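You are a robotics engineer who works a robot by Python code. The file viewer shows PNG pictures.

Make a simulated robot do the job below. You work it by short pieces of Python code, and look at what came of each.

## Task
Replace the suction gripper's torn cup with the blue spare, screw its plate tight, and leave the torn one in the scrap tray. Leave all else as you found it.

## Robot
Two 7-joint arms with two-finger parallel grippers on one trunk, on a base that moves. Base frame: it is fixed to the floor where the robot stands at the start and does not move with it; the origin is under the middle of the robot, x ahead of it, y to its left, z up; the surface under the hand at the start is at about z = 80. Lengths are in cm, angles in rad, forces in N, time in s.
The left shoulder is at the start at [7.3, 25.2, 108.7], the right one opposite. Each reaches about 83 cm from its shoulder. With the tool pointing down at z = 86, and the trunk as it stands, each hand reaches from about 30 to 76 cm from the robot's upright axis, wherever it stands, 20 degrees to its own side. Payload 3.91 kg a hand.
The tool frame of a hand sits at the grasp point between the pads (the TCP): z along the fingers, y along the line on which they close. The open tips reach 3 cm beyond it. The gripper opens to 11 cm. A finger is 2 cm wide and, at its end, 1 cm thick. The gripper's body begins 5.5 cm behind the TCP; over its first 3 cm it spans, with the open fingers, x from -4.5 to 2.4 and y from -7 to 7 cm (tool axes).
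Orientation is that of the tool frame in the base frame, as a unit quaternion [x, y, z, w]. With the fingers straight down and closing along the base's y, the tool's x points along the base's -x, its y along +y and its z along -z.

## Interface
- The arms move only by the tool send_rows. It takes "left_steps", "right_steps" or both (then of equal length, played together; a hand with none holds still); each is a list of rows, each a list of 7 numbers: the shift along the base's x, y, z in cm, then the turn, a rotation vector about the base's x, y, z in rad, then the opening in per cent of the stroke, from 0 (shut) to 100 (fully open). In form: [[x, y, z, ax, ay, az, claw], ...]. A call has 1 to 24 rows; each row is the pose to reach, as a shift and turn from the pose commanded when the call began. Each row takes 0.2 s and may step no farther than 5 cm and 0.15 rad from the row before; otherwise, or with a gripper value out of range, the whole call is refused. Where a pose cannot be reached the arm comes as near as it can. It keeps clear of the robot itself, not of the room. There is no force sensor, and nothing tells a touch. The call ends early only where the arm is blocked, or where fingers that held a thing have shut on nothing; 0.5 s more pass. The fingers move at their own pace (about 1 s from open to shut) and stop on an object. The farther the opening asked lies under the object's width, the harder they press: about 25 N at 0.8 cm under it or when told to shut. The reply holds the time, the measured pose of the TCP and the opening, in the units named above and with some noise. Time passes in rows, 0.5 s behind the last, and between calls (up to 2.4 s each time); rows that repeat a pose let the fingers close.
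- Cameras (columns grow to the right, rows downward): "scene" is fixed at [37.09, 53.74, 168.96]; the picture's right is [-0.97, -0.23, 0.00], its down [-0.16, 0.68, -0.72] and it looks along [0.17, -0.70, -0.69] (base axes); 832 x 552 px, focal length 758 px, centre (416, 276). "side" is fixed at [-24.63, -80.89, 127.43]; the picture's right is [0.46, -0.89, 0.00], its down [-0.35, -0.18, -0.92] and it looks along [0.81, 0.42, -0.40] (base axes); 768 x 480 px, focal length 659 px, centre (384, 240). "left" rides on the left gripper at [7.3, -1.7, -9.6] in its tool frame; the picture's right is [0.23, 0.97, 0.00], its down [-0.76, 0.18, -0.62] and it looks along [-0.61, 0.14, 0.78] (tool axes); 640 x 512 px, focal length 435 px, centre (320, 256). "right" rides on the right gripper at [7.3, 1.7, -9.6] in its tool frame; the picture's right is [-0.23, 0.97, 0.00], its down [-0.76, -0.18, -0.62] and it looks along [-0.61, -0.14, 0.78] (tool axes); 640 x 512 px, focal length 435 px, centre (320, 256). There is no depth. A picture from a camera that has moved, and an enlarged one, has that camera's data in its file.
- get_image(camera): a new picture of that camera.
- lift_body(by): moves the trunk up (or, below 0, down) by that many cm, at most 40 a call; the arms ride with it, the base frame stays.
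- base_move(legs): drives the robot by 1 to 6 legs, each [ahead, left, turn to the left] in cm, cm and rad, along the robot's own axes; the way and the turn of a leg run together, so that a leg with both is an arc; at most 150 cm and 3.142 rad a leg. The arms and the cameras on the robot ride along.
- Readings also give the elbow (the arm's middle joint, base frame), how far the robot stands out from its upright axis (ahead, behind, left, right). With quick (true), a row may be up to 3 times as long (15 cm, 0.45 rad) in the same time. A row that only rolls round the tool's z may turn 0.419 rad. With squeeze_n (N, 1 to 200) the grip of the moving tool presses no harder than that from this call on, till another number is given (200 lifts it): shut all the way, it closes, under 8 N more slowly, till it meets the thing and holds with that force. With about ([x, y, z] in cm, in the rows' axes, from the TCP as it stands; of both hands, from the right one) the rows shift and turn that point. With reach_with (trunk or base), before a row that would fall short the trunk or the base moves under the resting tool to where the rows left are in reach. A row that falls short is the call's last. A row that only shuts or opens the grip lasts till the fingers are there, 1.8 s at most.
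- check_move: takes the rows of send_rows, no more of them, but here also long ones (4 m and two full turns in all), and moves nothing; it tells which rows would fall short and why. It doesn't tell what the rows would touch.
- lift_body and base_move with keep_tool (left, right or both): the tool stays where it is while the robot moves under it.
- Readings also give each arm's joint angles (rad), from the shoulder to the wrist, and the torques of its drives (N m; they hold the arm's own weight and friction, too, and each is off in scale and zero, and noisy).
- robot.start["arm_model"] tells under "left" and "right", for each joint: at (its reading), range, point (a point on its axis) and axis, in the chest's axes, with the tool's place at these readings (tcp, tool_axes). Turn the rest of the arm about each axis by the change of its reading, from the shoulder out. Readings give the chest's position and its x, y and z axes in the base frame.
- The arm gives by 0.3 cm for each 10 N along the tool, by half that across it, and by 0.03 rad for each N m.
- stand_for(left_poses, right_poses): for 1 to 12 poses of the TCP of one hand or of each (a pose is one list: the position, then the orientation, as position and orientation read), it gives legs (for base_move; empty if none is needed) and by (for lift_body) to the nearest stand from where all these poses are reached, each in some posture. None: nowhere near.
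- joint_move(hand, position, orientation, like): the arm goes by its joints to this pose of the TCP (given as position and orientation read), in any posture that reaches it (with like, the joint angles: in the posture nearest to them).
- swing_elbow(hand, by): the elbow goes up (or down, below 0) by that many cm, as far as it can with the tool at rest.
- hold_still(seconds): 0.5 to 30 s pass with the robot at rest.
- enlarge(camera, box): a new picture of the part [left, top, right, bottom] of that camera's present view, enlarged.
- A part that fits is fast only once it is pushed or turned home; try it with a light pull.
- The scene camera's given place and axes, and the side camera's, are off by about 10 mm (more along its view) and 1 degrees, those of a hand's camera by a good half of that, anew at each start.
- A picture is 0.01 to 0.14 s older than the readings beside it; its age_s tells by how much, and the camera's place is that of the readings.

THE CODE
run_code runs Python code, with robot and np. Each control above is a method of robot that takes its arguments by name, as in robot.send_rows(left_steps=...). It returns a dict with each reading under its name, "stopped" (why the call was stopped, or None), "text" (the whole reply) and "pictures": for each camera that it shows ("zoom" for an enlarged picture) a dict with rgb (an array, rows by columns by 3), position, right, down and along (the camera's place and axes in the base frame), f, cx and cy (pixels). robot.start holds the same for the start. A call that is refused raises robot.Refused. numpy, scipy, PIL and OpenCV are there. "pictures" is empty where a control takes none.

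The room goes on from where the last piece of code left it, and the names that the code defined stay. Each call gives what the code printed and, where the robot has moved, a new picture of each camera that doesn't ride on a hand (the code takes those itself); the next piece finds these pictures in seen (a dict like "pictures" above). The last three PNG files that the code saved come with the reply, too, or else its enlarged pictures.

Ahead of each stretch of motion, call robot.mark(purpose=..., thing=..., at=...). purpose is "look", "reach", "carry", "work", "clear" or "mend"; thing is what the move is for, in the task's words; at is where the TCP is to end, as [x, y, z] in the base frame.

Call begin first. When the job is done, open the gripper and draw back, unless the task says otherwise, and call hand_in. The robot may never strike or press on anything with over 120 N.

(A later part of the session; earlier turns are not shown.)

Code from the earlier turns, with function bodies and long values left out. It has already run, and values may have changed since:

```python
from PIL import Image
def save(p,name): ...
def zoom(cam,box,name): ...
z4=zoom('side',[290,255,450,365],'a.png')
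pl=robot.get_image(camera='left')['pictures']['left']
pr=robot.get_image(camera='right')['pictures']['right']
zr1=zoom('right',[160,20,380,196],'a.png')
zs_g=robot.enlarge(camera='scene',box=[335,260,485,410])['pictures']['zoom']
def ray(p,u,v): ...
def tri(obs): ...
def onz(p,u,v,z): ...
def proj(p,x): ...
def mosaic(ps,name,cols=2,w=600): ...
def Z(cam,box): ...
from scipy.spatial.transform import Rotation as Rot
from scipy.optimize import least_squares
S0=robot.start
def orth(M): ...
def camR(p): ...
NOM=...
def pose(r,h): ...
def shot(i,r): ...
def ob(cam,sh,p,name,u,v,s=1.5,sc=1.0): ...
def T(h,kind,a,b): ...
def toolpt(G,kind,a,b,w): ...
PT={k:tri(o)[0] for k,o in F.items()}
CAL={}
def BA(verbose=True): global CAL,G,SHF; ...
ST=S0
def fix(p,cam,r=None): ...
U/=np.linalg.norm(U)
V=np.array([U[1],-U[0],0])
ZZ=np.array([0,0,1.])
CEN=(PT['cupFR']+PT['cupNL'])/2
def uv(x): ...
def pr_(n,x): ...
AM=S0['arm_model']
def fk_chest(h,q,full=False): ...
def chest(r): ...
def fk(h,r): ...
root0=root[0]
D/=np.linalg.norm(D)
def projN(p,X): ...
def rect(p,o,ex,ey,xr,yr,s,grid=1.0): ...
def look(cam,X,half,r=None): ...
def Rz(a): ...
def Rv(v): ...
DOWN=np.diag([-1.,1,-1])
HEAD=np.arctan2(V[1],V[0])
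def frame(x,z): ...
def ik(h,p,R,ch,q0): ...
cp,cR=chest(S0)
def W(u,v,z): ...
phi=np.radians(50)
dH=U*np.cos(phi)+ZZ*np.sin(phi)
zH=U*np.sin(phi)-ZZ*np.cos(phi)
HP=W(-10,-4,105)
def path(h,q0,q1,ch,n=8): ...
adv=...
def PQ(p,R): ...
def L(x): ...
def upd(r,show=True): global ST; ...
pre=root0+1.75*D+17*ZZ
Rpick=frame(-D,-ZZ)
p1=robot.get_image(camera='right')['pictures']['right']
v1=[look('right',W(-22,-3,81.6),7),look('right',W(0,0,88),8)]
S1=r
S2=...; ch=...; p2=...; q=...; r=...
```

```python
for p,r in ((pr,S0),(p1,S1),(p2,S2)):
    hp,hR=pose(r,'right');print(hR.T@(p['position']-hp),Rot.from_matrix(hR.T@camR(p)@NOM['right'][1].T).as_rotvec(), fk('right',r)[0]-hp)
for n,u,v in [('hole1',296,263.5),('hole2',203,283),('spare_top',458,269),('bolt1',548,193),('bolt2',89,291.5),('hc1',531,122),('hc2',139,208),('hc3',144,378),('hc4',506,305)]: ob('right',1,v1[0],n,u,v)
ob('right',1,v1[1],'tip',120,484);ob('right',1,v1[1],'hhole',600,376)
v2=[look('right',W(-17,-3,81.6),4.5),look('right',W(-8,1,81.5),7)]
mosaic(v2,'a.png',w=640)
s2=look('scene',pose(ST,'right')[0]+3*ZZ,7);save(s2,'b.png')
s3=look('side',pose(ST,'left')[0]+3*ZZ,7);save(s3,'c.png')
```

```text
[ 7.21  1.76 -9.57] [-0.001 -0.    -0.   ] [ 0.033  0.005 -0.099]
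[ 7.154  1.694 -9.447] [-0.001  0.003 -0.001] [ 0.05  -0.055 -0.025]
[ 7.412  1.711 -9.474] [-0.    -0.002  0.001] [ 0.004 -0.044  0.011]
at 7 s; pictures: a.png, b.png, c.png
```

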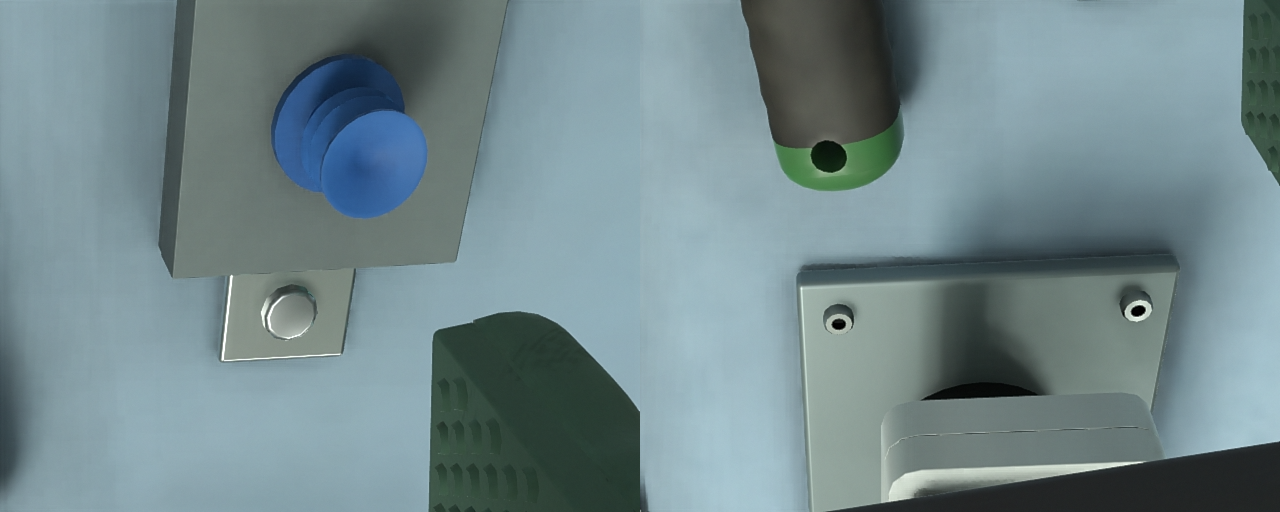

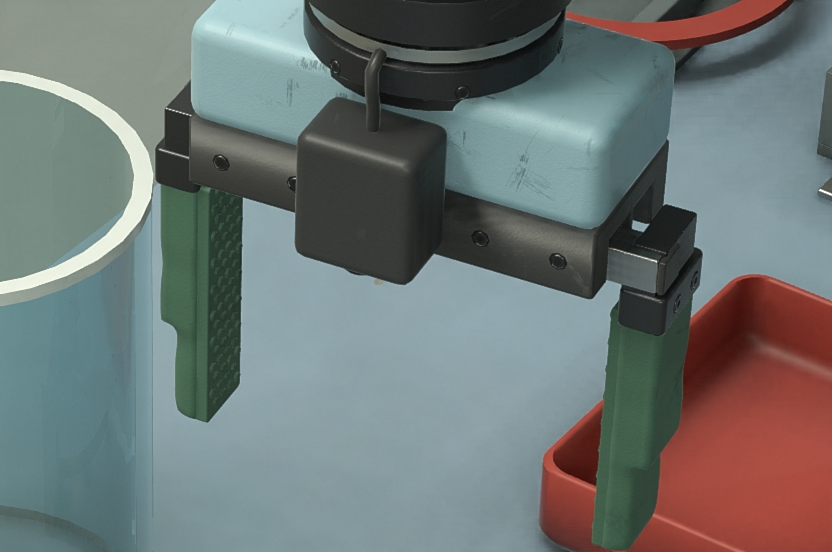

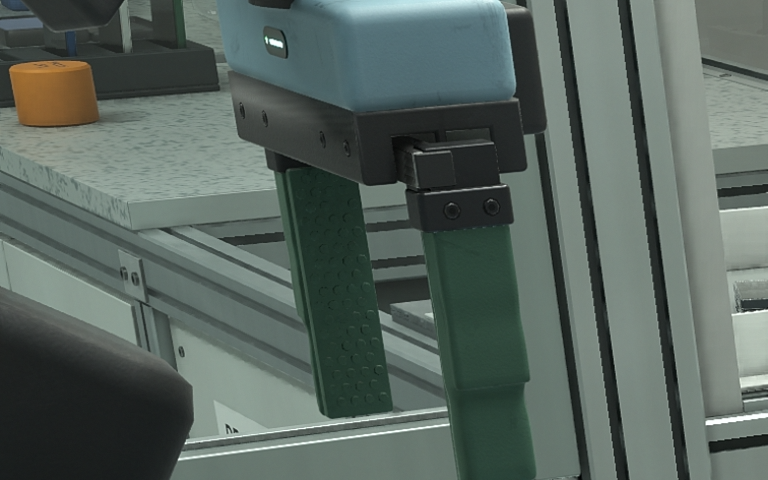

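```python
def toolpt(G,kind,a,b,w):
    if kind=='pad': return np.array([a*G[0],b*(w/2+G[1]),G[2]])
    if kind=='rail': return np.array([G[3],b*G[4+a],G[6]])
    if kind=='railm': return np.array([-G[3],b*G[4+a],G[6]])
    if kind=='brk': return np.array([a*G[7],b*(w/2+G[8]),G[9]])
for n,u,v in [('spare_top',373.5,163.5),('bolt1',292,314),('hc1',456.5,262),('hc4',173,277)]: ob('right',2,v2[0],n,u,v)
for n,u,v in [('hhole',189,156),('bFR',199.5,324),('bNR',498.5,310)]: ob('right',2,v2[1],n,u,v)
for t,u,v in [(('pad',-1,-1),208,422),(('pad',1,-1),241,383),(('railm',1,-1),220,162),(('railm',0,1),480.5,238),(('railm',1,1),558,261),(('brk',-1,1),677,302),(('brk',1,1),695,281)]: ob('scene',2,s2,T('right',*t),u,v,2)
for t,u,v in [(('rail',1,1),241,108),(('rail',0,1),265,117),(('rail',0,-1),322,139),(('rail',1,-1),347,148),(('brk',1,-1),452,210),(('brk',-1,-1),491,206),(('pad',-1,1),393,411)]: ob('side',2,s3,T('left',*t),u,v,2)
for cam,p,u,v in [('right',zr1,306,443),('side',z4,418,204)]: ob(cam,0,p,'root',u,v,3)
PT['root']=root0.copy()
MNT={'left':np.array([7.28,-1.7,-9.56]),'right':np.array([7.28,1.7,-9.56])}
NOISE=[]
def rawpose(r,h): return np.array(r[h+'_position'],float),Rot.from_quat(r[h+'_orientation']).as_matrix()
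def fuse(r,h,p=None):
    if p is None: p=robot.get_image(camera=h)['pictures'][h]
    a,Ra=rawpose(r,h);Rb=camR(p)@NOM[h][1].T;c,Rc=fk(h,r)
    R=orth(Ra+Rb+Rc);b=p['position']-R@MNT[h]
    NOISE.append((h,a,b,c,Ra,Rb,Rc))
    r[h+'_fused']=((a+b+c)/3,R);r[h+'_pic']=p
def pose(r,h): return r[h+'_fused'] if h+'_fused' in r else rawpose(r,h)
fuse(S0,'right',pr);fuse(S0,'left',pl);fuse(S1,'right',p1);fuse(S2,'right',p2);fuse(S2,'left')
shot(0,S0);shot(1,S1);shot(2,S2)
BA()
```

```text
rms 0.3629600120159691
  bad ('right', 0, ('T', 'right', 'pad', -1, 1)) [-0.507  3.007]
scene [-1.222 -0.41  -0.423  0.007  0.006  0.004] [0.176 0.304 0.263 0.002 0.002 0.002]
side [-0.356 -0.168  0.585 -0.001  0.003 -0.005] [0.214 0.115 0.179 0.002 0.001 0.001]
left [-0.19   0.601  0.707  0.003  0.005 -0.005] [0.035 0.013 0.07  0.003 0.001 0.001]
right [-0.023 -0.213 -0.744 -0.008 -0.    -0.005] [0.033 0.014 0.071 0.002 0.001 0.001]
G [ 0.963  0.076  3.002  2.338  2.521  4.589 -6.42   0.548  1.631 -4.87 ]
bFR [ 55.415 -26.9    81.133] [0.073 0.06  0.103]
bNL [ 52.193 -12.841  81.131] [0.074 0.084 0.103]
bNR [ 47.555 -23.419  81.133] [0.057 0.062 0.102]
bolt1 [ 44.718 -33.096  80.504] [0.051 0.046 0.101]
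bolt2 [ 39.725 -44.441  80.507] [0.056 0.05  0.101]
cupFL [ 57.174 -16.454  90.857] [0.086 0.08  0.089]
cupFR [ 53.572 -24.668  90.856] [0.067 0.056 0.088]
cupNL [ 54.05  -15.081  90.857] [0.08  0.082 0.089]
hc1 [ 41.961 -33.202  81.524] [0.049 0.045 0.095]
hc2 [ 37.976 -42.306  81.518] [0.054 0.047 0.096]
hc3 [ 42.491 -44.319  81.518] [0.056 0.05  0.096]
hc4 [ 46.505 -35.205  81.52 ] [0.05  0.045 0.096]
hhole [ 52.887 -33.069  83.13 ] [0.058 0.048 0.101]
hole1 [ 41.916 -39.493  81.522] [0.053 0.046 0.096]
hole2 [ 40.91  -41.78   81.521] [0.054 0.047 0.096]
root [ 50.343 -41.533  81.08 ] [0.135 0.088 0.171]
screwR [ 52.937 -21.895  89.463] [0.073 0.063 0.107]
spare_top [ 43.239 -36.48   83.944] [0.047 0.042 0.094]
tip [ 47.841 -51.398  80.505] [0.065 0.065 0.113]
at 7 s; pictures: none, as the robot has not moved
```

```python
from scipy.ndimage import gaussian_filter1d
from scipy.spatial.transform import Slerp
CMD={'right':[pre.copy(),Rpick.copy(),11.0],'left':[pose(ST,'left')[0].copy(),pose(ST,'left')[1].copy(),11.0]}
def ang(A,B): return Rot.from_matrix(A@B.T).magnitude()
def plan(h,wps,v=3.5,w=.13,n=None,blend=.06):
    pts=[CMD[h]]
    for a in wps:
        a=list(a)+[None]*(3-len(a));pts.append([pts[-1][i] if a[i] is None else a[i] for i in range(3)])
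    d=[max(np.linalg.norm(b[0]-a[0])/v,ang(a[1],b[1])/w,abs(b[2]-a[2])/2.5,1e-3) for a,b in zip(pts,pts[1:])]
    s=np.r_[0,np.cumsum(d)];tot=s[-1];s/=tot;t=np.linspace(0,1,401)
    X=np.array([np.interp(t,s,[p[0][i] for p in pts]) for i in range(3)]+[np.interp(t,s,[p[2] for p in pts])]).T
    Q=Slerp(s,Rot.from_matrix([p[1] for p in pts]))(t).as_quat()
    for i in range(1,len(Q)):
        if Q[i]@Q[i-1]<0: Q[i]*=-1
    A=np.hstack([X,Q])
    if len(wps)>1 and blend:
        E=np.vstack([2*A[0]-A[:0:-1],A,2*A[-1]-A[-2::-1]]);A=gaussian_filter1d(E,blend*400,axis=0)[400:801]
    n=n or max(1,int(np.ceil(tot+(2 if tot>1.5 else 1 if tot>.4 else 0))))
    k=np.arange(n)+.5;vel=np.minimum(1,np.minimum(k,n-k)/2.);ts=np.cumsum(vel)/vel.sum()
    B=np.array([np.interp(ts,t,A[:,i]) for i in range(8)]).T
    return [[b[:3],Rot.from_quat(b[4:]).as_matrix(),b[3]] for b in B]
def rows(h,P):
    p0,R0,_=CMD[h]
    return [L(p-p0)+L(Rot.from_matrix(R@R0.T).as_rotvec())+[float(np.clip(c/11*100,0,100))] for p,R,c in P]
def play(show=True,**kw):
    P={h:kw.pop(h) for h in('left','right') if h in kw};N=max(len(p) for p in P.values())
    for h in P: P[h]=P[h]+[P[h][-1]]*(N-len(P[h]))
    for i in range(0,N,24):
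        r=robot.send_rows(**{h+'_steps':rows(h,P[h][i:i+24]) for h in P},**kw)
        for h in P: CMD[h]=list(P[h][i:i+24][-1])
        upd(r,False)
        if r['stopped']: print(r['text']);raise RuntimeError('stopped')
    for h in('left','right'): fuse(r,h)
    if show:
        for h in P: rep(h)
    return r
def rep(h):
    p,R=pose(ST,h);print('t',ST['time_s'],h,p,'err',p-CMD[h][0],Rot.from_matrix(R@CMD[h][1].T).as_rotvec(),'w',ST[h+'_gripper_width'],'q',ST[h+'_joint angles'],'tau',ST[h+'_joint torques'])
def check(**P):
    N=max(len(p) for p in P.values());idx=np.unique(np.linspace(0,N-1,min(N,24)).round().astype(int))
    print(robot.check_move(**{h+'_steps':rows(h,[P[h][min(i,len(P[h])-1)] for i in idx]) for h in P})['text'])
def grip(h,c,**kw): return play(**{h:[[CMD[h][0],CMD[h][1],c]]},**kw)
def pic(cam,name=None):
    p=fix(robot.get_image(camera=cam)['pictures'][cam],cam)
    if name: save(p,name)
    return p
U=PT['bNL']-PT['bNR'];U[2]=0;U/=np.linalg.norm(U);V=np.array([U[1],-U[0],0]);CEN=(PT['cupFR']+PT['cupNL'])/2;HEAD=np.arctan2(V[1],V[0])
tip0=PT['tip'].copy();D=PT['hhole']+np.array([0.02,0.08,-1.55])-tip0;D/=np.linalg.norm(D)
neck=tip0+11.9*D;Rpick=frame(-D,-ZZ);Ppick=np.r_[neck[:2],83.3];print(D,neck)
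robot.mark(purpose='reach',thing='screwdriver',at=L(Ppick))
P=plan('right',[(Ppick+6*ZZ,Rpick,5.5),(Ppick,)],v=2.5);check(right=P)
r=play(right=P);print(r['pictures'].keys())
pic('right','a.png')
r=grip('right',0);pic('right','b.png')
```

```text
[0.265 0.963 0.056] [ 50.993 -39.943  81.174]
every row is in reach
t 8.8 right [ 50.986 -39.985  83.304] err [-0.007 -0.042  0.004] [-0.001  0.002 -0.002] w 5.49 q [1.92, 0.543, -1.487, 1.511, 1.414, -1.55, -0.75] tau [18.47, 0.64, 8.19, 1.14, -0.04, 0.03, -0.04]
dict_keys([])
t 9.5 right [ 51.006 -39.977  83.299] err [ 0.012 -0.035 -0.001] [-0.001  0.    -0.002] w 2.67 q [1.92, 0.543, -1.487, 1.511, 1.414, -1.548, -0.75] tau [18.6, 0.29, 7.99, 0.92, -0.02, -0.06, -0.01]
at 10 s; pictures: scene, side, a.png, b.png
```

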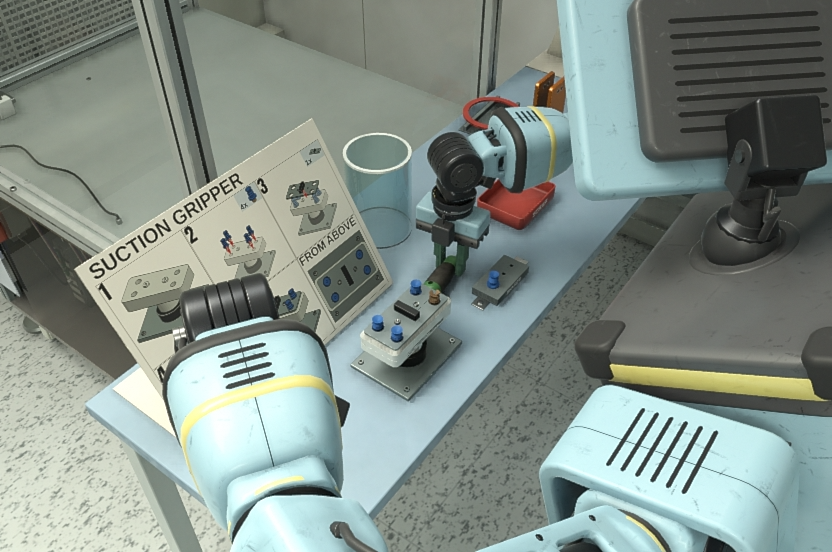

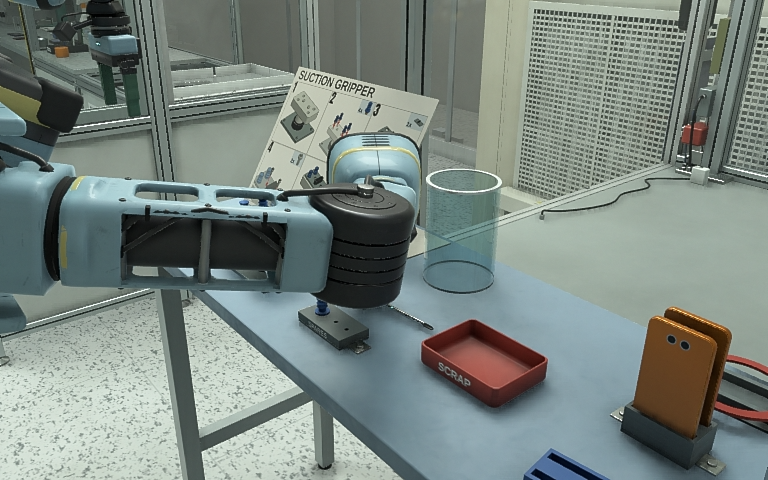

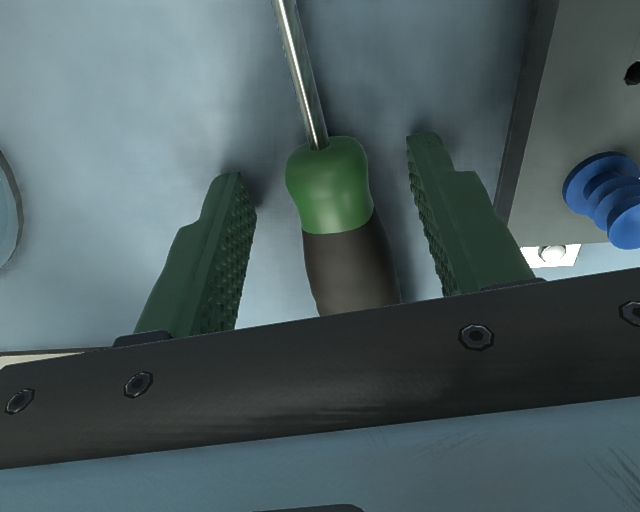

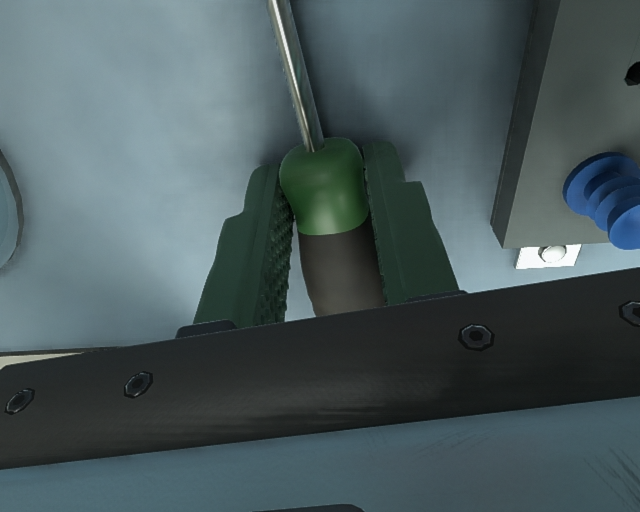

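```python
D_R=Rpick.T@D;neck_R=Rpick.T@(neck-Ppick);print(D_R,neck_R)
phi=np.radians(47);dH=U*np.cos(phi)+ZZ*np.sin(phi);zH=U*np.sin(phi)-ZZ*np.cos(phi)
RH=frame(-dH,zH);PH=W(-13,-3,105)
robot.mark(purpose='carry',thing='screwdriver',at=L(PH))
P=plan('right',[(Ppick+9*ZZ,),(PH,RH)]);check(right=P)
print(min((p+R@(neck_R-11.9*D_R))[2] for p,R,c in P[2:]))
play(right=P);pic('right','a.png')
dW=RH@D_R;nW=PH+RH@neck_R
RL=frame(RH[:,1],-dW);PL=nW+5.1*dW;PLpre=PL+11*dW;print(RL)
q,e,el=ik('left',PLpre,RL,chest(ST),np.array([2.3,.6,-1.4,1.7,1.9,-1.5,1.2]));print(q,e,el)
path('left',np.array(ST['left_joint angles']),q,chest(ST))
robot.mark(purpose='reach',thing='screwdriver',at=L(PL))
r=upd(robot.joint_move(hand='left',position=L(PLpre),orientation=L(Rot.from_matrix(RL).as_quat()),like=L(q)))
CMD['left']=[PLpre.copy(),RL.copy(),11.]
for h in('left','right'): fuse(r,h);rep(h)
pic('left','b.png');pic('right','c.png')
```

```text
[-0.998 -0.    -0.056] [0.    0.    2.126]
every row is in reach
87.36605023566152
t 12.1 right [ 45.879 -30.689 105.064] err [ 0.036 -0.114  0.064] [ 0.001 -0.001 -0.001] w 2.67 q [1.927, 0.794, -1.049, 1.902, 1.951, -1.246, -0.476] tau [15.7, 0.98, 8.51, 0.32, 0.46, 0.68, -0.01]
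[[-0.916  0.309 -0.257]
 [ 0.402  0.704 -0.586]
 [-0.    -0.64  -0.769]]
[ 2.338  0.517 -1.216  1.655  2.053 -1.35   1.26 ] 8.376613801552338e-05 [ 54.707  19.012 116.726]
    [ 59.632  16.001 104.508] [ 35.193  -9.075 104.508] [-0.     0.001 -1.   ] [ 40.553  40.13  125.787]
    [ 60.937  20.151 104.888] [ 39.518  -9.546 104.888] [ 0.035 -0.213 -0.976] [ 37.672  45.049 120.786]
    [ 62.029  21.051 103.768] [ 40.78   -8.907 103.768] [ 0.049 -0.426 -0.903] [ 37.067  47.373 114.387]
    [ 63.273  18.242 102.651] [ 38.708  -6.64  102.651] [ 0.024 -0.608 -0.794] [ 38.953  46.897 108.222]
    [ 64.191  12.16  102.944] [ 33.506  -3.356 102.944] [-0.046 -0.732 -0.68 ] [ 42.852  43.818 103.867]
    [ 63.805   3.955 105.24 ] [ 25.837  -0.416 105.24 ] [-0.149 -0.785 -0.602] [ 47.709  38.69  102.467]
    [ 61.284  -4.903 109.039] [ 16.712   0.833 109.039] [-0.25  -0.768 -0.59 ] [ 52.149  32.296 104.475]
    [ 56.566 -13.083 113.051] [  7.326  -0.204 113.051] [-0.301 -0.694 -0.654] [ 54.819  25.486 109.563]
    [ 50.604 -19.717 115.923] [ -1.144  -3.    115.923] [-0.257 -0.586 -0.769] [ 54.707  19.012 116.726]
t 17.4 stopped None
  left [50.61, -19.78, 115.93] [0.194, 0.92, -0.333, -0.068] 11.01 [2.403, 0.536, -1.309, 1.66, 2.114, -1.29, 1.229] [18.59, -0.4, 6.99, -0.74, 0.12, 0.64, 0.0]
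  right [45.83, -30.73, 105.11] [-0.502, 0.767, 0.219, 0.335] 2.67 [1.923, 0.796, -1.047, 1.904, 1.951, -1.246, -0.478] [15.78, 0.85, 8.49, -0.05, 0.39, 0.69, -0.01]
t 17.4 left [ 50.574 -19.709 115.931] err [-0.03   0.008  0.008] [-0.002 -0.002 -0.001] w 11.01 q [2.403, 0.536, -1.309, 1.66, 2.114, -1.29, 1.229] tau [18.59, -0.4, 6.99, -0.74, 0.12, 0.64, 0.0]
t 17.4 right [ 45.861 -30.71  105.028] err [ 0.018 -0.135  0.028] [ 0.002 -0.001  0.001] w 2.67 q [1.923, 0.796, -1.047, 1.904, 1.951, -1.246, -0.478] tau [15.78, 0.85, 8.49, -0.05, 0.39, 0.69, -0.01]
at 17 s; pictures: scene, side, a.png, b.png, c.png
```

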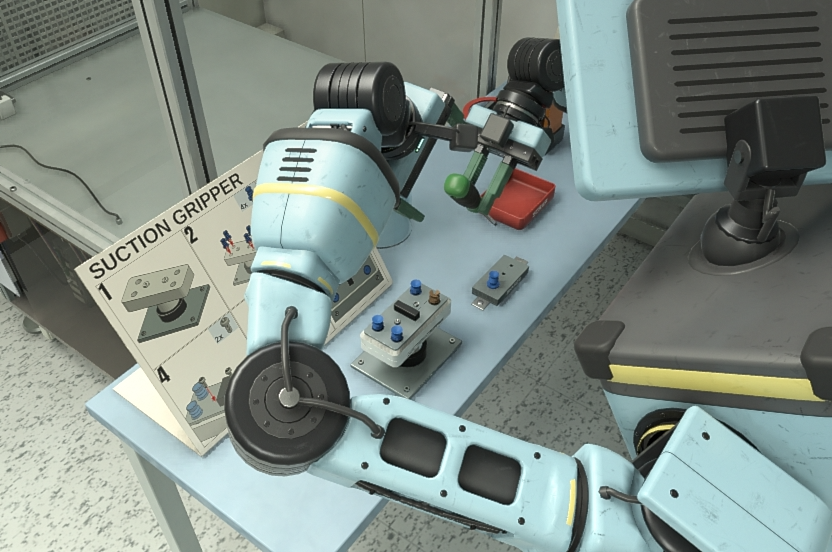

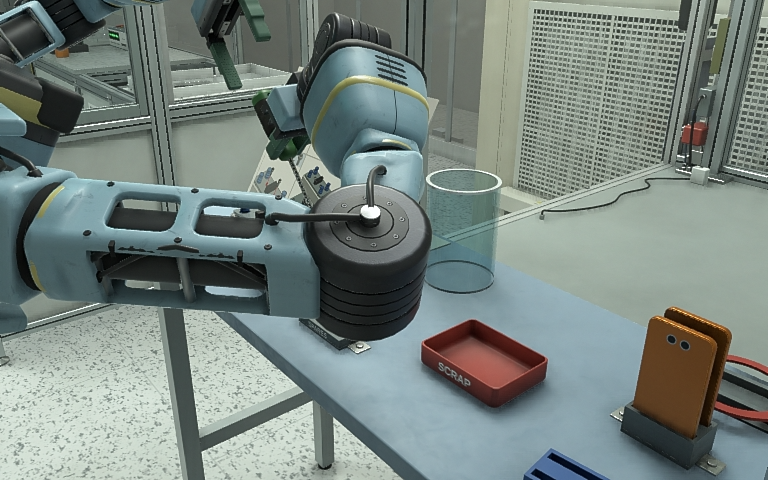

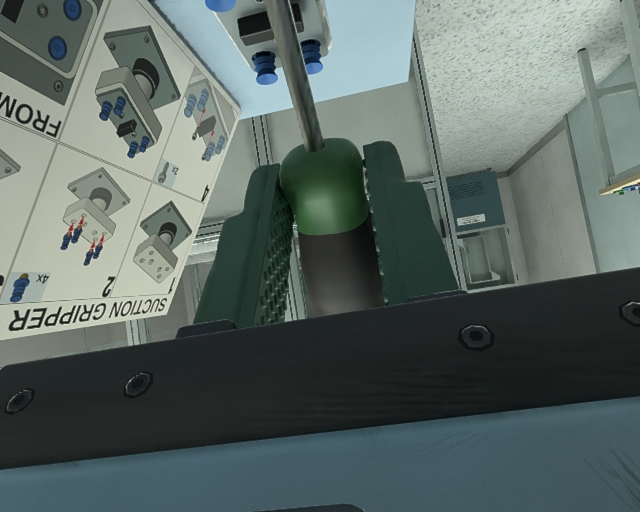

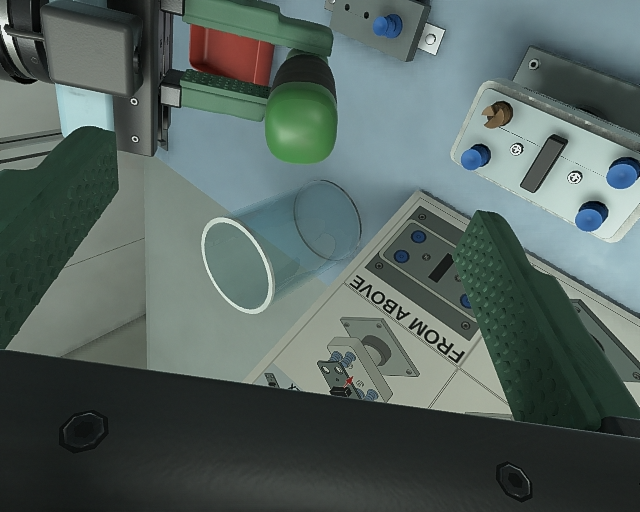

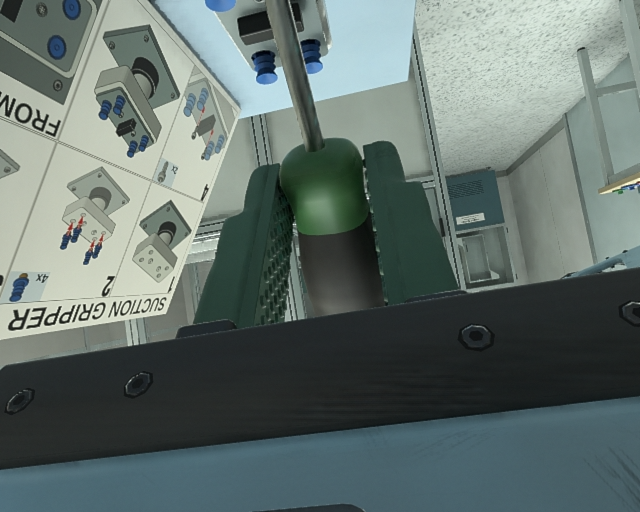

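```python
S3=ST;shot(3,ST)
v3=[look('left',W(0,0,90),6),look('left',W(-19,-3,82),4.5),look('right',W(2,0,90),5),look('left',W(0,0,89.5),2.6)]
mosaic(v3,'a.png',w=640)
hp,hR=pose(ST,'right');dW=hR@D_R;nW=hp+hR@neck_R
ims=[]
for cam in('left','side','scene','right'):
    p=look(cam,nW+2*dW,10) if cam in('side','scene') else pic(cam);e=np.cross(dW,nW-p['position']);e/=np.linalg.norm(e);print(cam,RL.T@e)
    ims.append(rect(p,nW,dW,e,(-12.5,11),(-2.5,2.5),55,.5))
Image.fromarray(np.vstack(ims)).save('b.png')
```

```text
left [ 0.127  0.992 -0.002]
side [ 0.857  0.516 -0.   ]
scene [-0.301  0.954 -0.002]
right [0.993 0.115 0.001]
at 17 s; pictures: a.png, b.png
```

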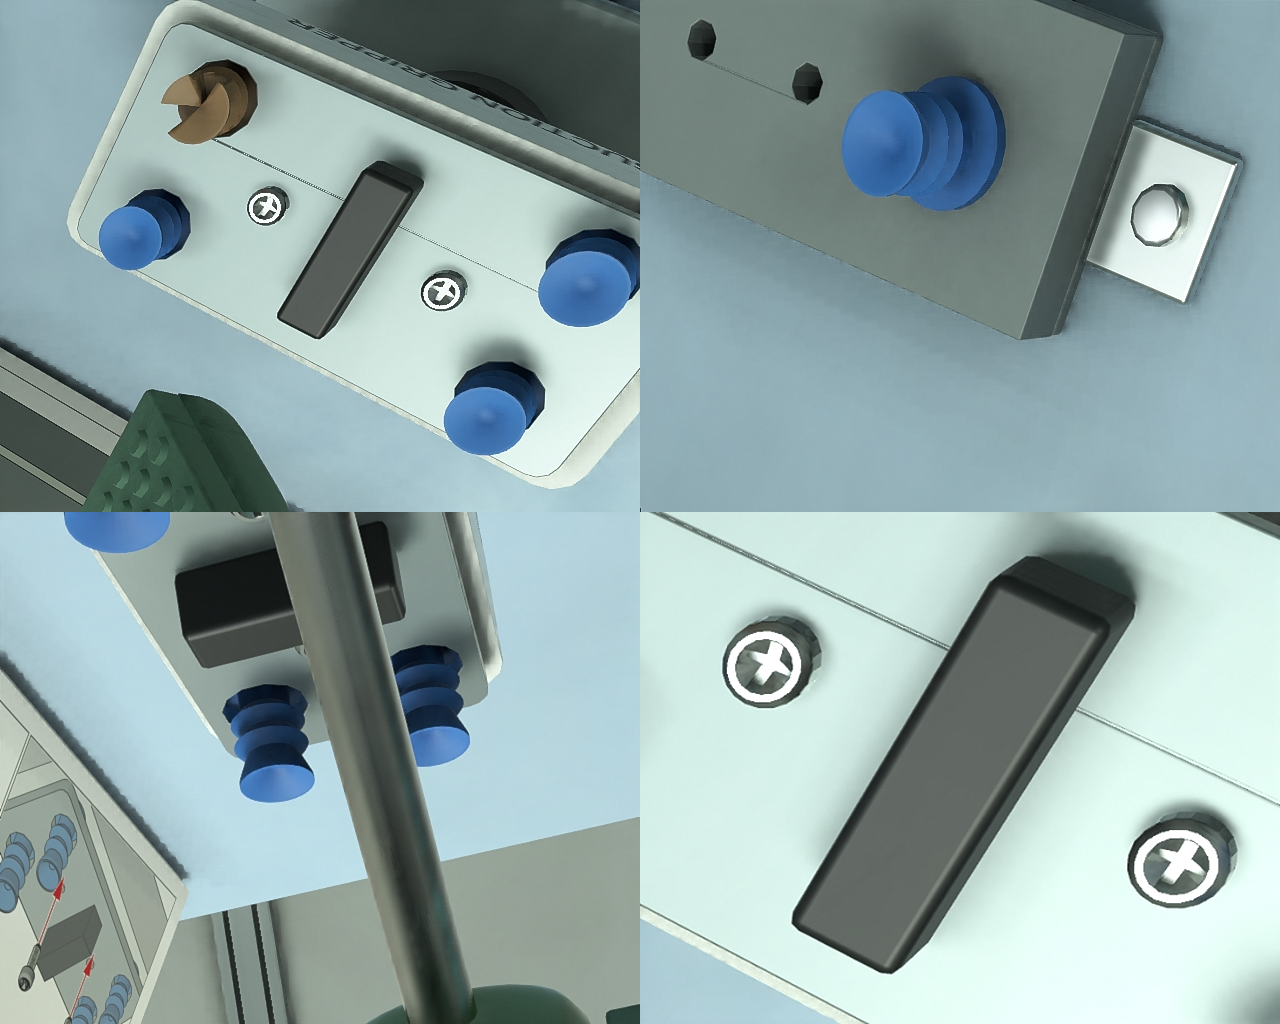

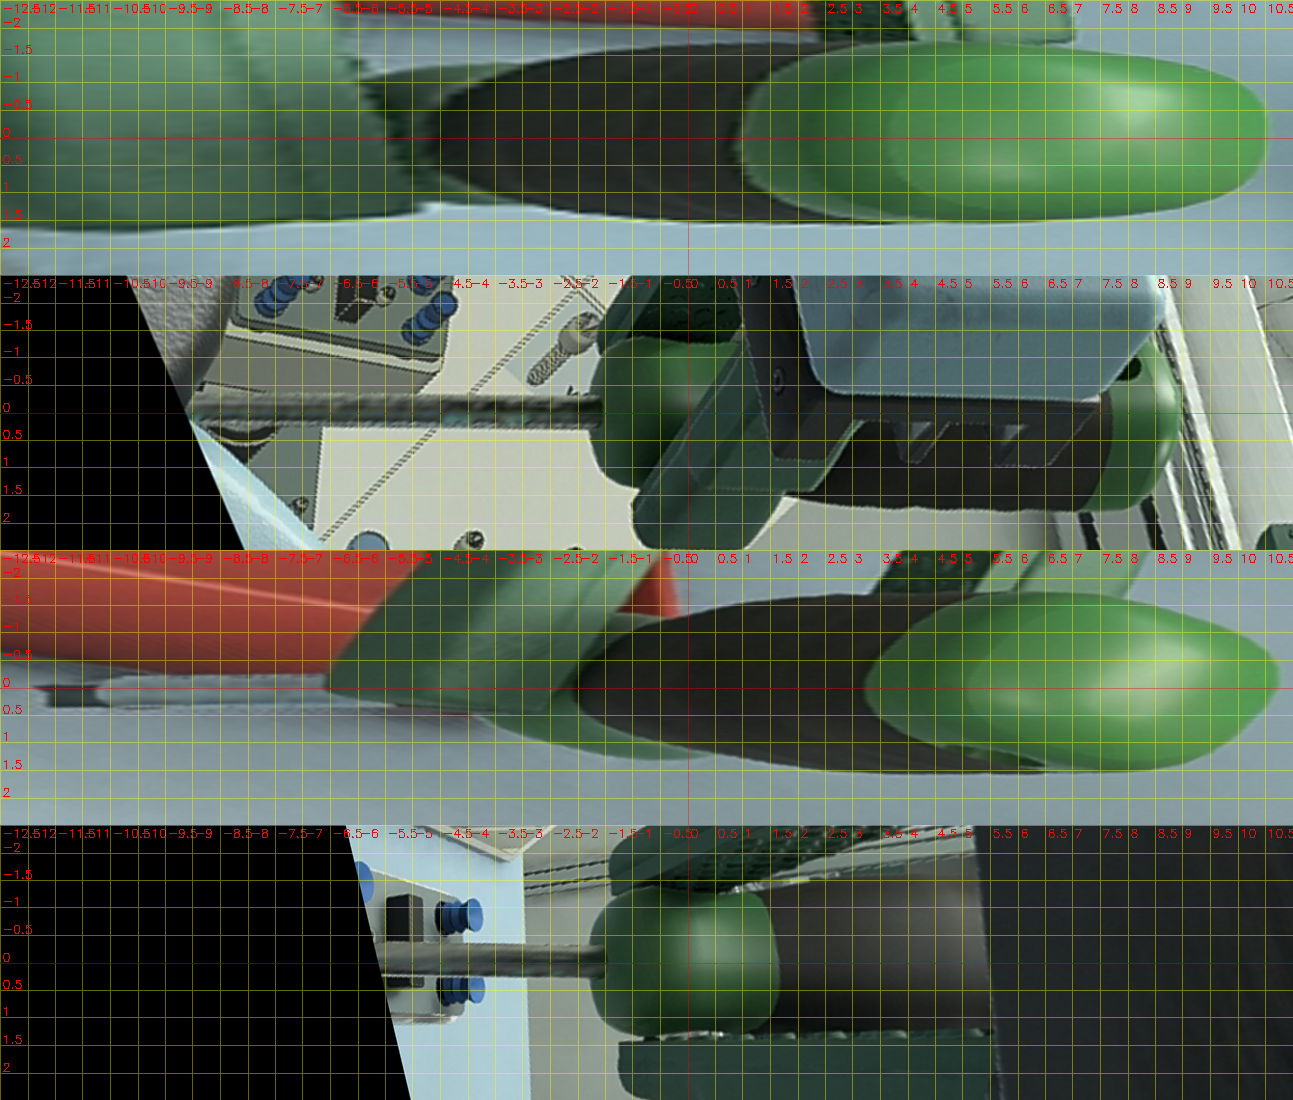

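```python
for n,u,v in [('cupFR',130,237.5),('cupFL',485,421),('cupNL',584,288.5)]: ob('left',3,v3[0],n,u,v)
for n,u,v in [('hole2',61.5,39.5),('hole1',167,83.5),('spare_top',242.5,143.5),('bolt1',516,215),('hc1',483,35),('hc4',380,339)]: ob('left',3,v3[1],n,u,v)
ob('right',3,v3[2],'cupFL',277,271);ob('right',3,v3[2],'cupNL',431.5,233,2)
ob('left',3,v3[3],'screwR',124.5,154.5);ob('left',3,v3[3],'screwL',536,355);ob('scene',0,zs_g,'screwL',369.5,225.5)
PT['screwL']=W(2.05,0,89.5)
BA()
xl,yl=RL[:,0],RL[:,1]
dW2=dW+.015*xl-.007*yl;dW2/=np.linalg.norm(dW2)
RL2=frame(hR[:,1],-dW2);PL2=nW+5.1*dW+.07*xl-.07*yl
P=plan('left',[(PL2+6*dW2,RL2,5.5),(PL2,)],v=2.2);check(left=P)
play(left=P);pic('left','a.png');pic('right','b.png')
```

```text
rms 0.3751348935240343
  bad ('right', 0, ('T', 'right', 'pad', -1, 1)) [-0.566  3.115]
scene [-1.164 -0.23  -0.435  0.008  0.007  0.004] [0.165 0.234 0.235 0.002 0.002 0.001]
side [-0.339 -0.156  0.567 -0.001  0.003 -0.005] [0.2   0.113 0.166 0.002 0.001 0.001]
left [-0.169  0.599  0.72   0.001  0.005 -0.005] [0.03  0.011 0.059 0.002 0.001 0.001]
right [-0.007 -0.211 -0.739 -0.009 -0.    -0.005] [0.03  0.013 0.061 0.002 0.001 0.001]
G [ 0.964  0.076  3.002  2.345  2.526  4.595 -6.413  0.548  1.632 -4.863]
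bFR [ 55.425 -26.889  81.132] [0.065 0.055 0.085]
bNL [ 52.211 -12.825  81.129] [0.062 0.07  0.084]
bNR [ 47.563 -23.406  81.132] [0.051 0.053 0.084]
bolt1 [ 44.719 -33.088  80.51 ] [0.045 0.04  0.082]
bolt2 [ 39.721 -44.436  80.515] [0.055 0.048 0.083]
cupFL [ 57.204 -16.399  90.855] [0.053 0.048 0.067]
cupFR [ 53.57  -24.655  90.853] [0.048 0.042 0.067]
cupNL [ 54.082 -15.037  90.853] [0.048 0.049 0.067]
hc1 [ 41.968 -33.205  81.54 ] [0.045 0.039 0.077]
hc2 [ 37.971 -42.3    81.534] [0.052 0.045 0.078]
hc3 [ 42.485 -44.313  81.534] [0.054 0.048 0.078]
hc4 [ 46.502 -35.2    81.534] [0.045 0.04  0.078]
hhole [ 52.892 -33.064  83.136] [0.052 0.044 0.084]
hole1 [ 41.907 -39.49   81.538] [0.049 0.042 0.078]
hole2 [ 40.897 -41.776  81.538] [0.05  0.044 0.078]
root [ 50.338 -41.527  81.095] [0.133 0.087 0.161]
screwL [ 54.756 -17.835  89.488] [0.053 0.049 0.133]
screwR [ 52.974 -21.884  89.441] [0.043 0.043 0.086]
spare_top [ 43.234 -36.472  83.946] [0.043 0.038 0.075]
tip [ 47.83  -51.392  80.53 ] [0.063 0.063 0.097]
every row is in reach
t 19.4 left [ 47.704 -26.318 107.512] err [ 0.001  0.004 -0.041] [-0.003  0.004 -0.003] w 5.58 q [2.309, 0.401, -1.428, 1.705, 1.943, -1.089, 1.319] tau [18.74, 0.26, 7.82, -0.7, 0.18, 0.52, -0.06]
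at 19 s; pictures: scene, side, a.png, b.png
```

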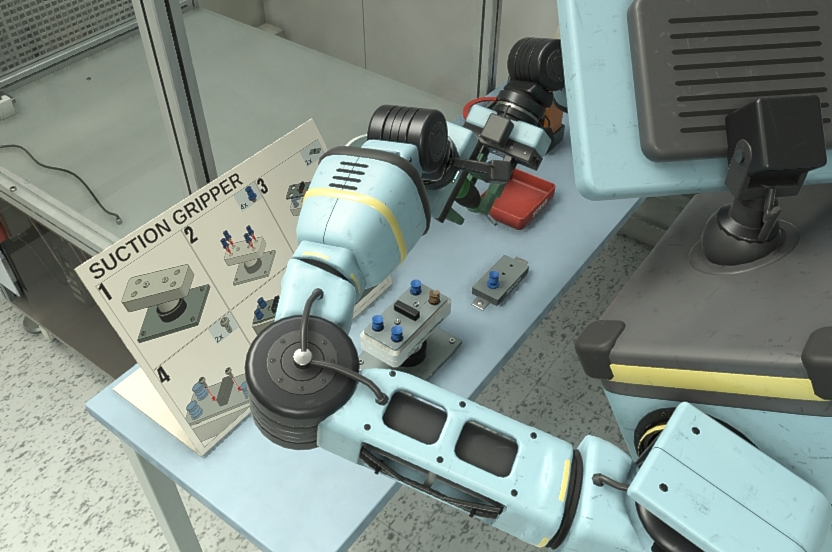

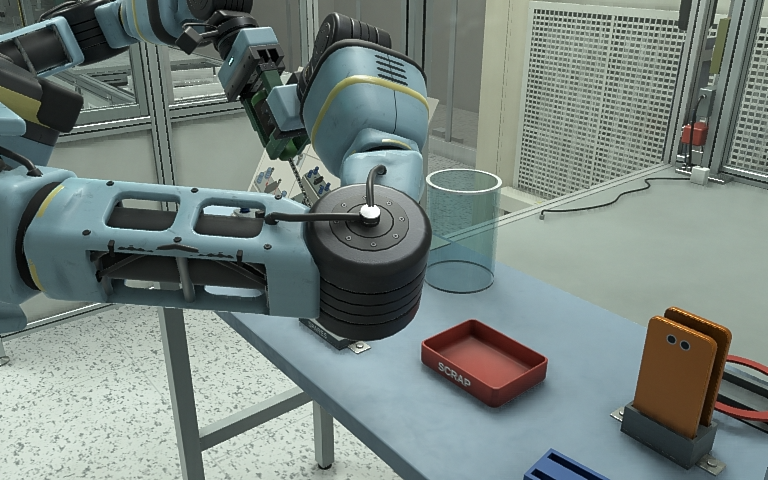

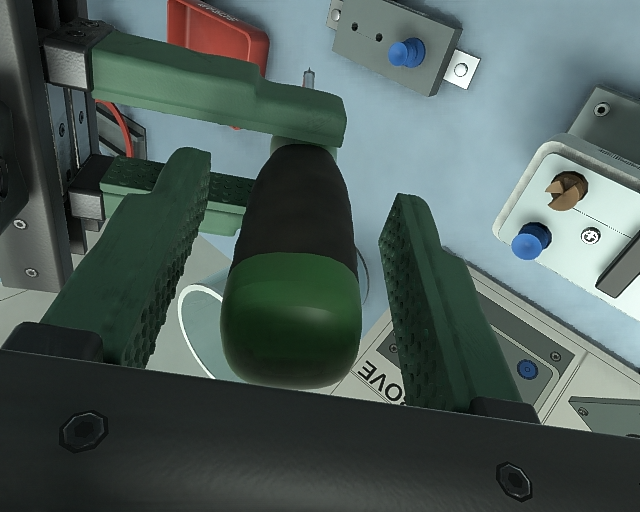

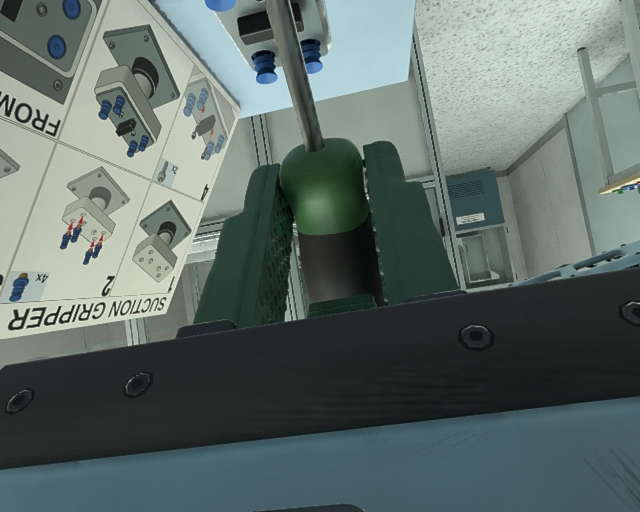

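```python
r=grip('left',0);rep('right')
S4=ST;shot(4,ST);HAND={h:[c.copy() if hasattr(c,'copy') else c for c in CMD[h]] for h in CMD}
v4=[look('left',W(-3,0,90),3),look('left',W(-20,-3,82),4.5),look('left',pose(ST,'left')[0]+17*pose(ST,'left')[1][:,2],1.2),pic('left')]
mosaic(v4,'a.png',w=640)
U=(PT['cupFL']-PT['cupFR']);U[2]=0;U/=np.linalg.norm(U);V=np.array([U[1],-U[0],0]);CEN=(PT['cupFR']+PT['cupNL']+PT['screwL']+PT['screwR'])/4;HEAD=np.arctan2(V[1],V[0])
def watch(az,dist,zc,tilt,tgt):
    az,tilt=np.radians([az,tilt]);f=U*np.cos(az)+V*np.sin(az)
    c=np.r_[(tgt-dist*f)[:2],zc];f=Rz(.15)@f
    R=frame(-f,f*np.sin(tilt)-ZZ*np.cos(tilt));return c-R@CAL['right'][0],R
for az,tilt in((60,20),(62,25),(65,20)):
    p,R=watch(az,24,101,tilt,W(0,0,89.5));print(uv(p),uv(p-19*R[:,2]),ik('right',p,R,chest(ST),np.array(ST['right_joint angles'])))
    q=fix(p1,'right',{'right_fused':(p,R)});print(proj(q,PT['screwL']),proj(q,PT['screwR']),proj(q,PT['screwR']+2*ZZ))
```

```text
t 20.2 left [ 47.71  -26.325 107.514] err [ 0.007 -0.003 -0.039] [-0.003  0.004 -0.003] w 2.93 q [2.309, 0.401, -1.428, 1.705, 1.943, -1.089, 1.319] tau [18.83, 0.34, 7.57, -0.52, 0.13, 0.59, -0.02]
t 20.2 right [ 45.833 -30.679 104.997] err [-0.01  -0.104 -0.003] [ 0.002 -0.002  0.001] w 2.67 q [1.922, 0.796, -1.049, 1.904, 1.951, -1.244, -0.48] tau [16.09, 0.53, 8.42, 0.13, 0.39, 0.74, 0.0]
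[ -6.684 -11.736  93.779] [-10.737 -16.815 111.633] (array([ 1.94 ,  0.458, -1.312,  2.263,  1.262, -1.645,  1.066]), np.float64(0.0015197413924589078), array([ 25.346, -51.604, 104.414]))
[361.948 302.733] [297.684 292.203] [299.336 323.905]
[ -5.918 -11.488  94.712] [-10.705 -17.935 111.932] (array([ 1.904,  0.439, -1.268,  2.295,  1.17 , -1.673,  1.113]), np.float64(0.001602327690198378), array([ 25.61 , -51.12 , 103.382]))
[356.146 264.506] [290.981 256.006] [293.146 287.239]
[ -5.635 -12.274  93.779] [ -9.231 -17.687 111.633] (array([ 1.943,  0.403, -1.32 ,  2.258,  1.24 , -1.689,  1.192]), np.float64(0.0015999719970214911), array([ 26.606, -50.27 , 104.38 ]))
[363.445 301.446] [296.526 293.629] [298.119 325.201]
at 20 s; pictures: scene, side, a.png
```

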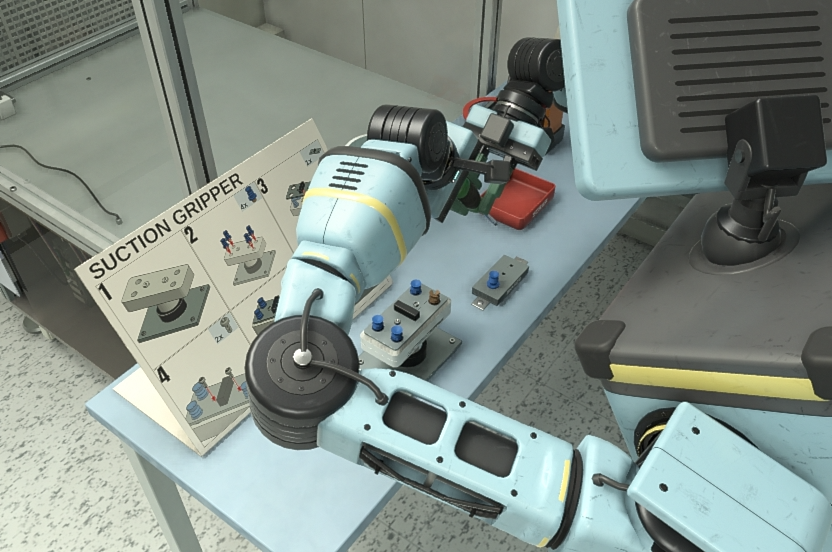

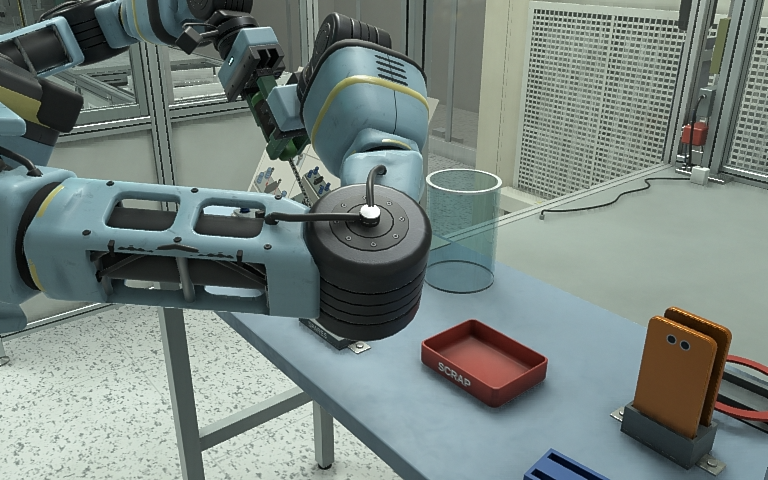

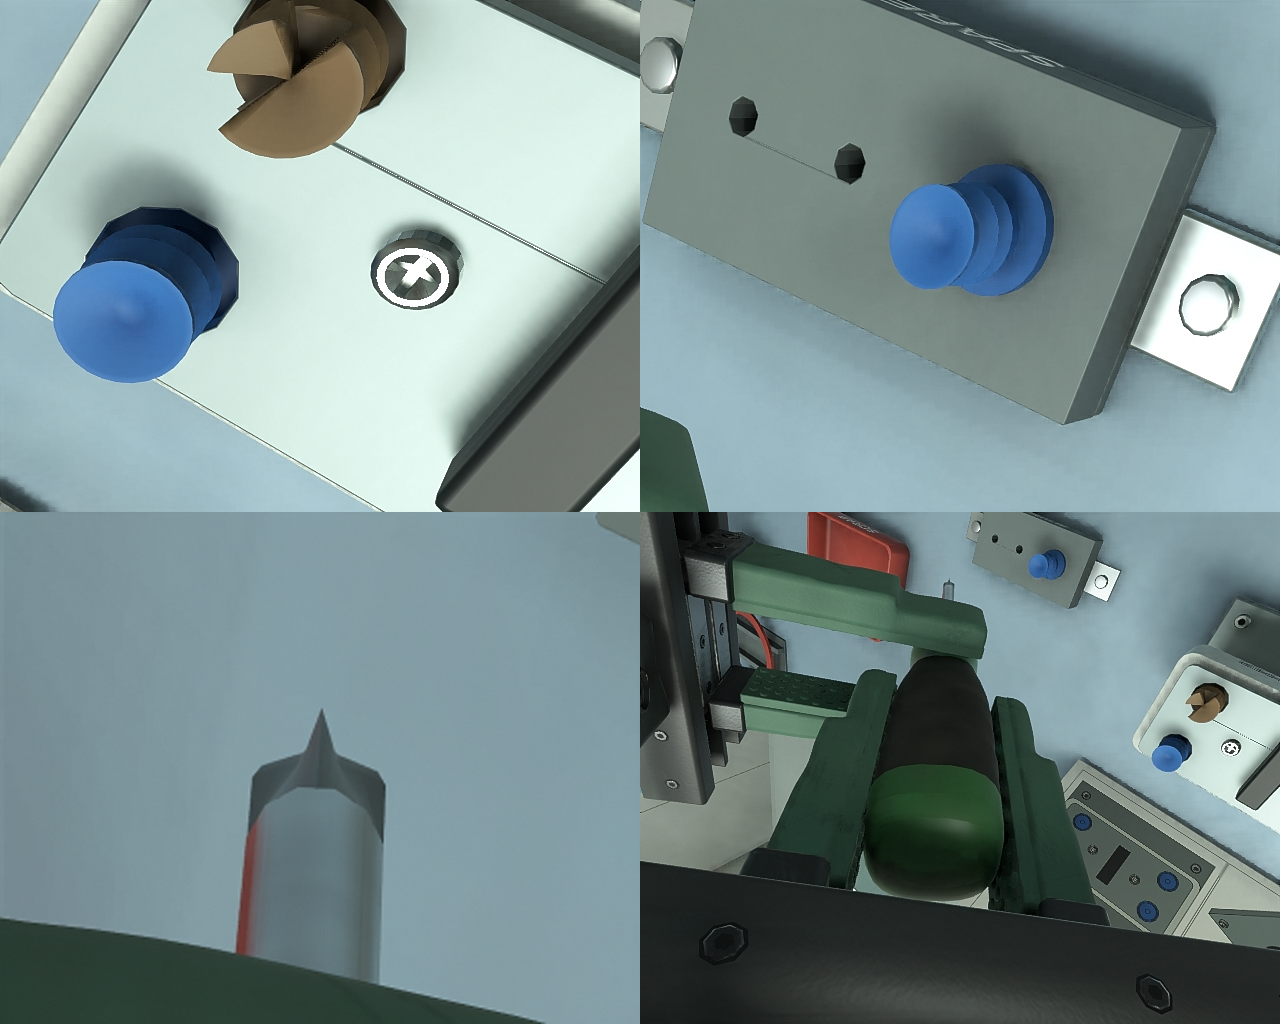

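```python
ob('left',4,v4[0],'cupFR',123.5,321.5);ob('left',4,v4[0],'screwR',412.5,277)
for n,u,v in [('hole2',103,116.5),('hole1',209.5,163.5),('spare_top',292,236.5),('bolt1',566,305.5),('hc1',541.5,126),('hc4',424,424)]: ob('left',4,v4[1],n,u,v)
PW,RW=watch(62,25,100.5,31,W(0,0,89.5))
TIP=np.array([0,0,17.0])
def Rl(th): return Rz(HEAD+th)@DOWN
robot.mark(purpose='clear',thing='screwdriver',at=L(PH-6*RH[:,2]))
P=[[PH,RH,5.5]]*2;c0=CMD['right'];CMD['right']=[PH,RH,5.5];P+=plan('right',[(PH-6*RH[:,2],RH,6)],v=2.5);CMD['right']=c0
play(right=P)
hov=PT['screwR']+1.2*ZZ+17*ZZ
robot.mark(purpose='carry',thing='screwdriver',at=L(hov))
Rm=Slerp([0,1],Rot.from_matrix([RL2,Rl(0)]))(.85).as_matrix()
Pl=plan('left',[(W(-3.5,-.3,94.5)-Rm@TIP,Rm),(hov+2*ZZ,Rl(0)),(hov,)],v=2.5,n=14)
Pr=plan('right',[(W(-13,-11,102),Slerp([0,1],Rot.from_matrix([RH,RW]))(.6).as_matrix()),(PW,RW,6)],n=14)
for a,b in zip(Pl,Pr): print(uv(a[0]+a[1]@TIP),uv(a[0]+a[1]@np.array([9,-1.7,-11])),'|',uv(b[0]+3*b[1][:,2]),uv(b[0]+b[1]@np.array([-4.5,0,-8])),uv(b[0]-19*b[1][:,2]))
check(left=Pl,right=Pr)
```

```text
t 22.7 right [ 43.984 -34.57  109.18 ] err [-0.097  0.025  0.088] [ 0.002 -0.003  0.001] w 6.08 q [1.967, 0.862, -0.97, 1.859, 2.054, -1.358, -0.524] tau [15.36, 0.59, 7.65, -0.4, 0.32, 0.62, -0.01]
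[-18.745  -2.663  94.324] [ -2.825 -12.117 117.238] | [-15.09   -3.244 106.788] [-20.007  -3.304 117.608] [-31.096  -3.492 121.879]
[-17.512  -2.457  94.147] [ -2.737 -11.877 117.829] | [-14.667  -3.969 106.013] [-19.4    -4.22  116.913] [-30.39   -5.012 121.366]
[-15.832  -2.182  93.964] [ -2.639 -11.557 118.58 ] | [-14.115  -4.94  104.981] [-18.582  -5.428 115.983] [-29.382  -7.013 120.685]
[-14.113  -1.908  93.843] [ -2.56  -11.237 119.287] | [-13.574  -5.916 103.948] [-17.757  -6.619 115.05 ] [-28.3    -8.976 120.003]
[-12.36   -1.634  93.788] [ -2.498 -10.916 119.95 ] | [-13.044  -6.899 102.915] [-16.925  -7.793 114.113] [-27.147 -10.898 119.32 ]
[-10.576  -1.359  93.799] [ -2.449 -10.597 120.567] | [-12.525  -7.89  101.883] [-16.087  -8.949 113.172] [-25.927 -12.772 118.632]
[-8.767 -1.085 93.879] [ -2.41  -10.277 121.137] | [-12.004  -8.876 100.846] [-15.235 -10.075 112.221] [-24.631 -14.581 117.934]
[-6.938 -0.811 94.028] [ -2.38   -9.957 121.659] | [-11.35   -9.713  99.744] [-14.237 -11.025 111.198] [-23.135 -16.175 117.161]
[-5.133 -0.539 94.187] [ -2.395  -9.641 122.072] | [-10.315 -10.129  98.462] [-12.849 -11.526 109.989] [-21.194 -17.277 116.197]
[-3.617 -0.288 93.975] [ -2.699  -9.347 121.992] | [ -9.033 -10.275  97.062] [-11.208 -11.729 108.655] [-18.951 -18.033 115.103]
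[-2.678 -0.093 93.083] [ -3.379  -9.115 121.118] | [ -7.721 -10.39   95.647] [ -9.532 -11.872 107.299] [-16.626 -18.678 113.977]
[-2.281  0.003 91.895] [ -3.824  -9.001 119.903] | [ -6.413 -10.515  94.233] [ -7.858 -11.996 105.937] [-14.262 -19.25  112.837]
[-2.216  0.019 90.956] [ -3.902  -8.982 118.957] | [ -5.436 -10.616  93.175] [ -6.605 -12.078 104.911] [-12.467 -19.631 111.971]
[-2.21   0.02  90.641] [ -3.91   -8.98  118.641] | [ -5.111 -10.651  92.822] [ -6.189 -12.103 104.569] [-11.865 -19.748 111.68 ]
every row is in reach
at 23 s; pictures: scene, side
```

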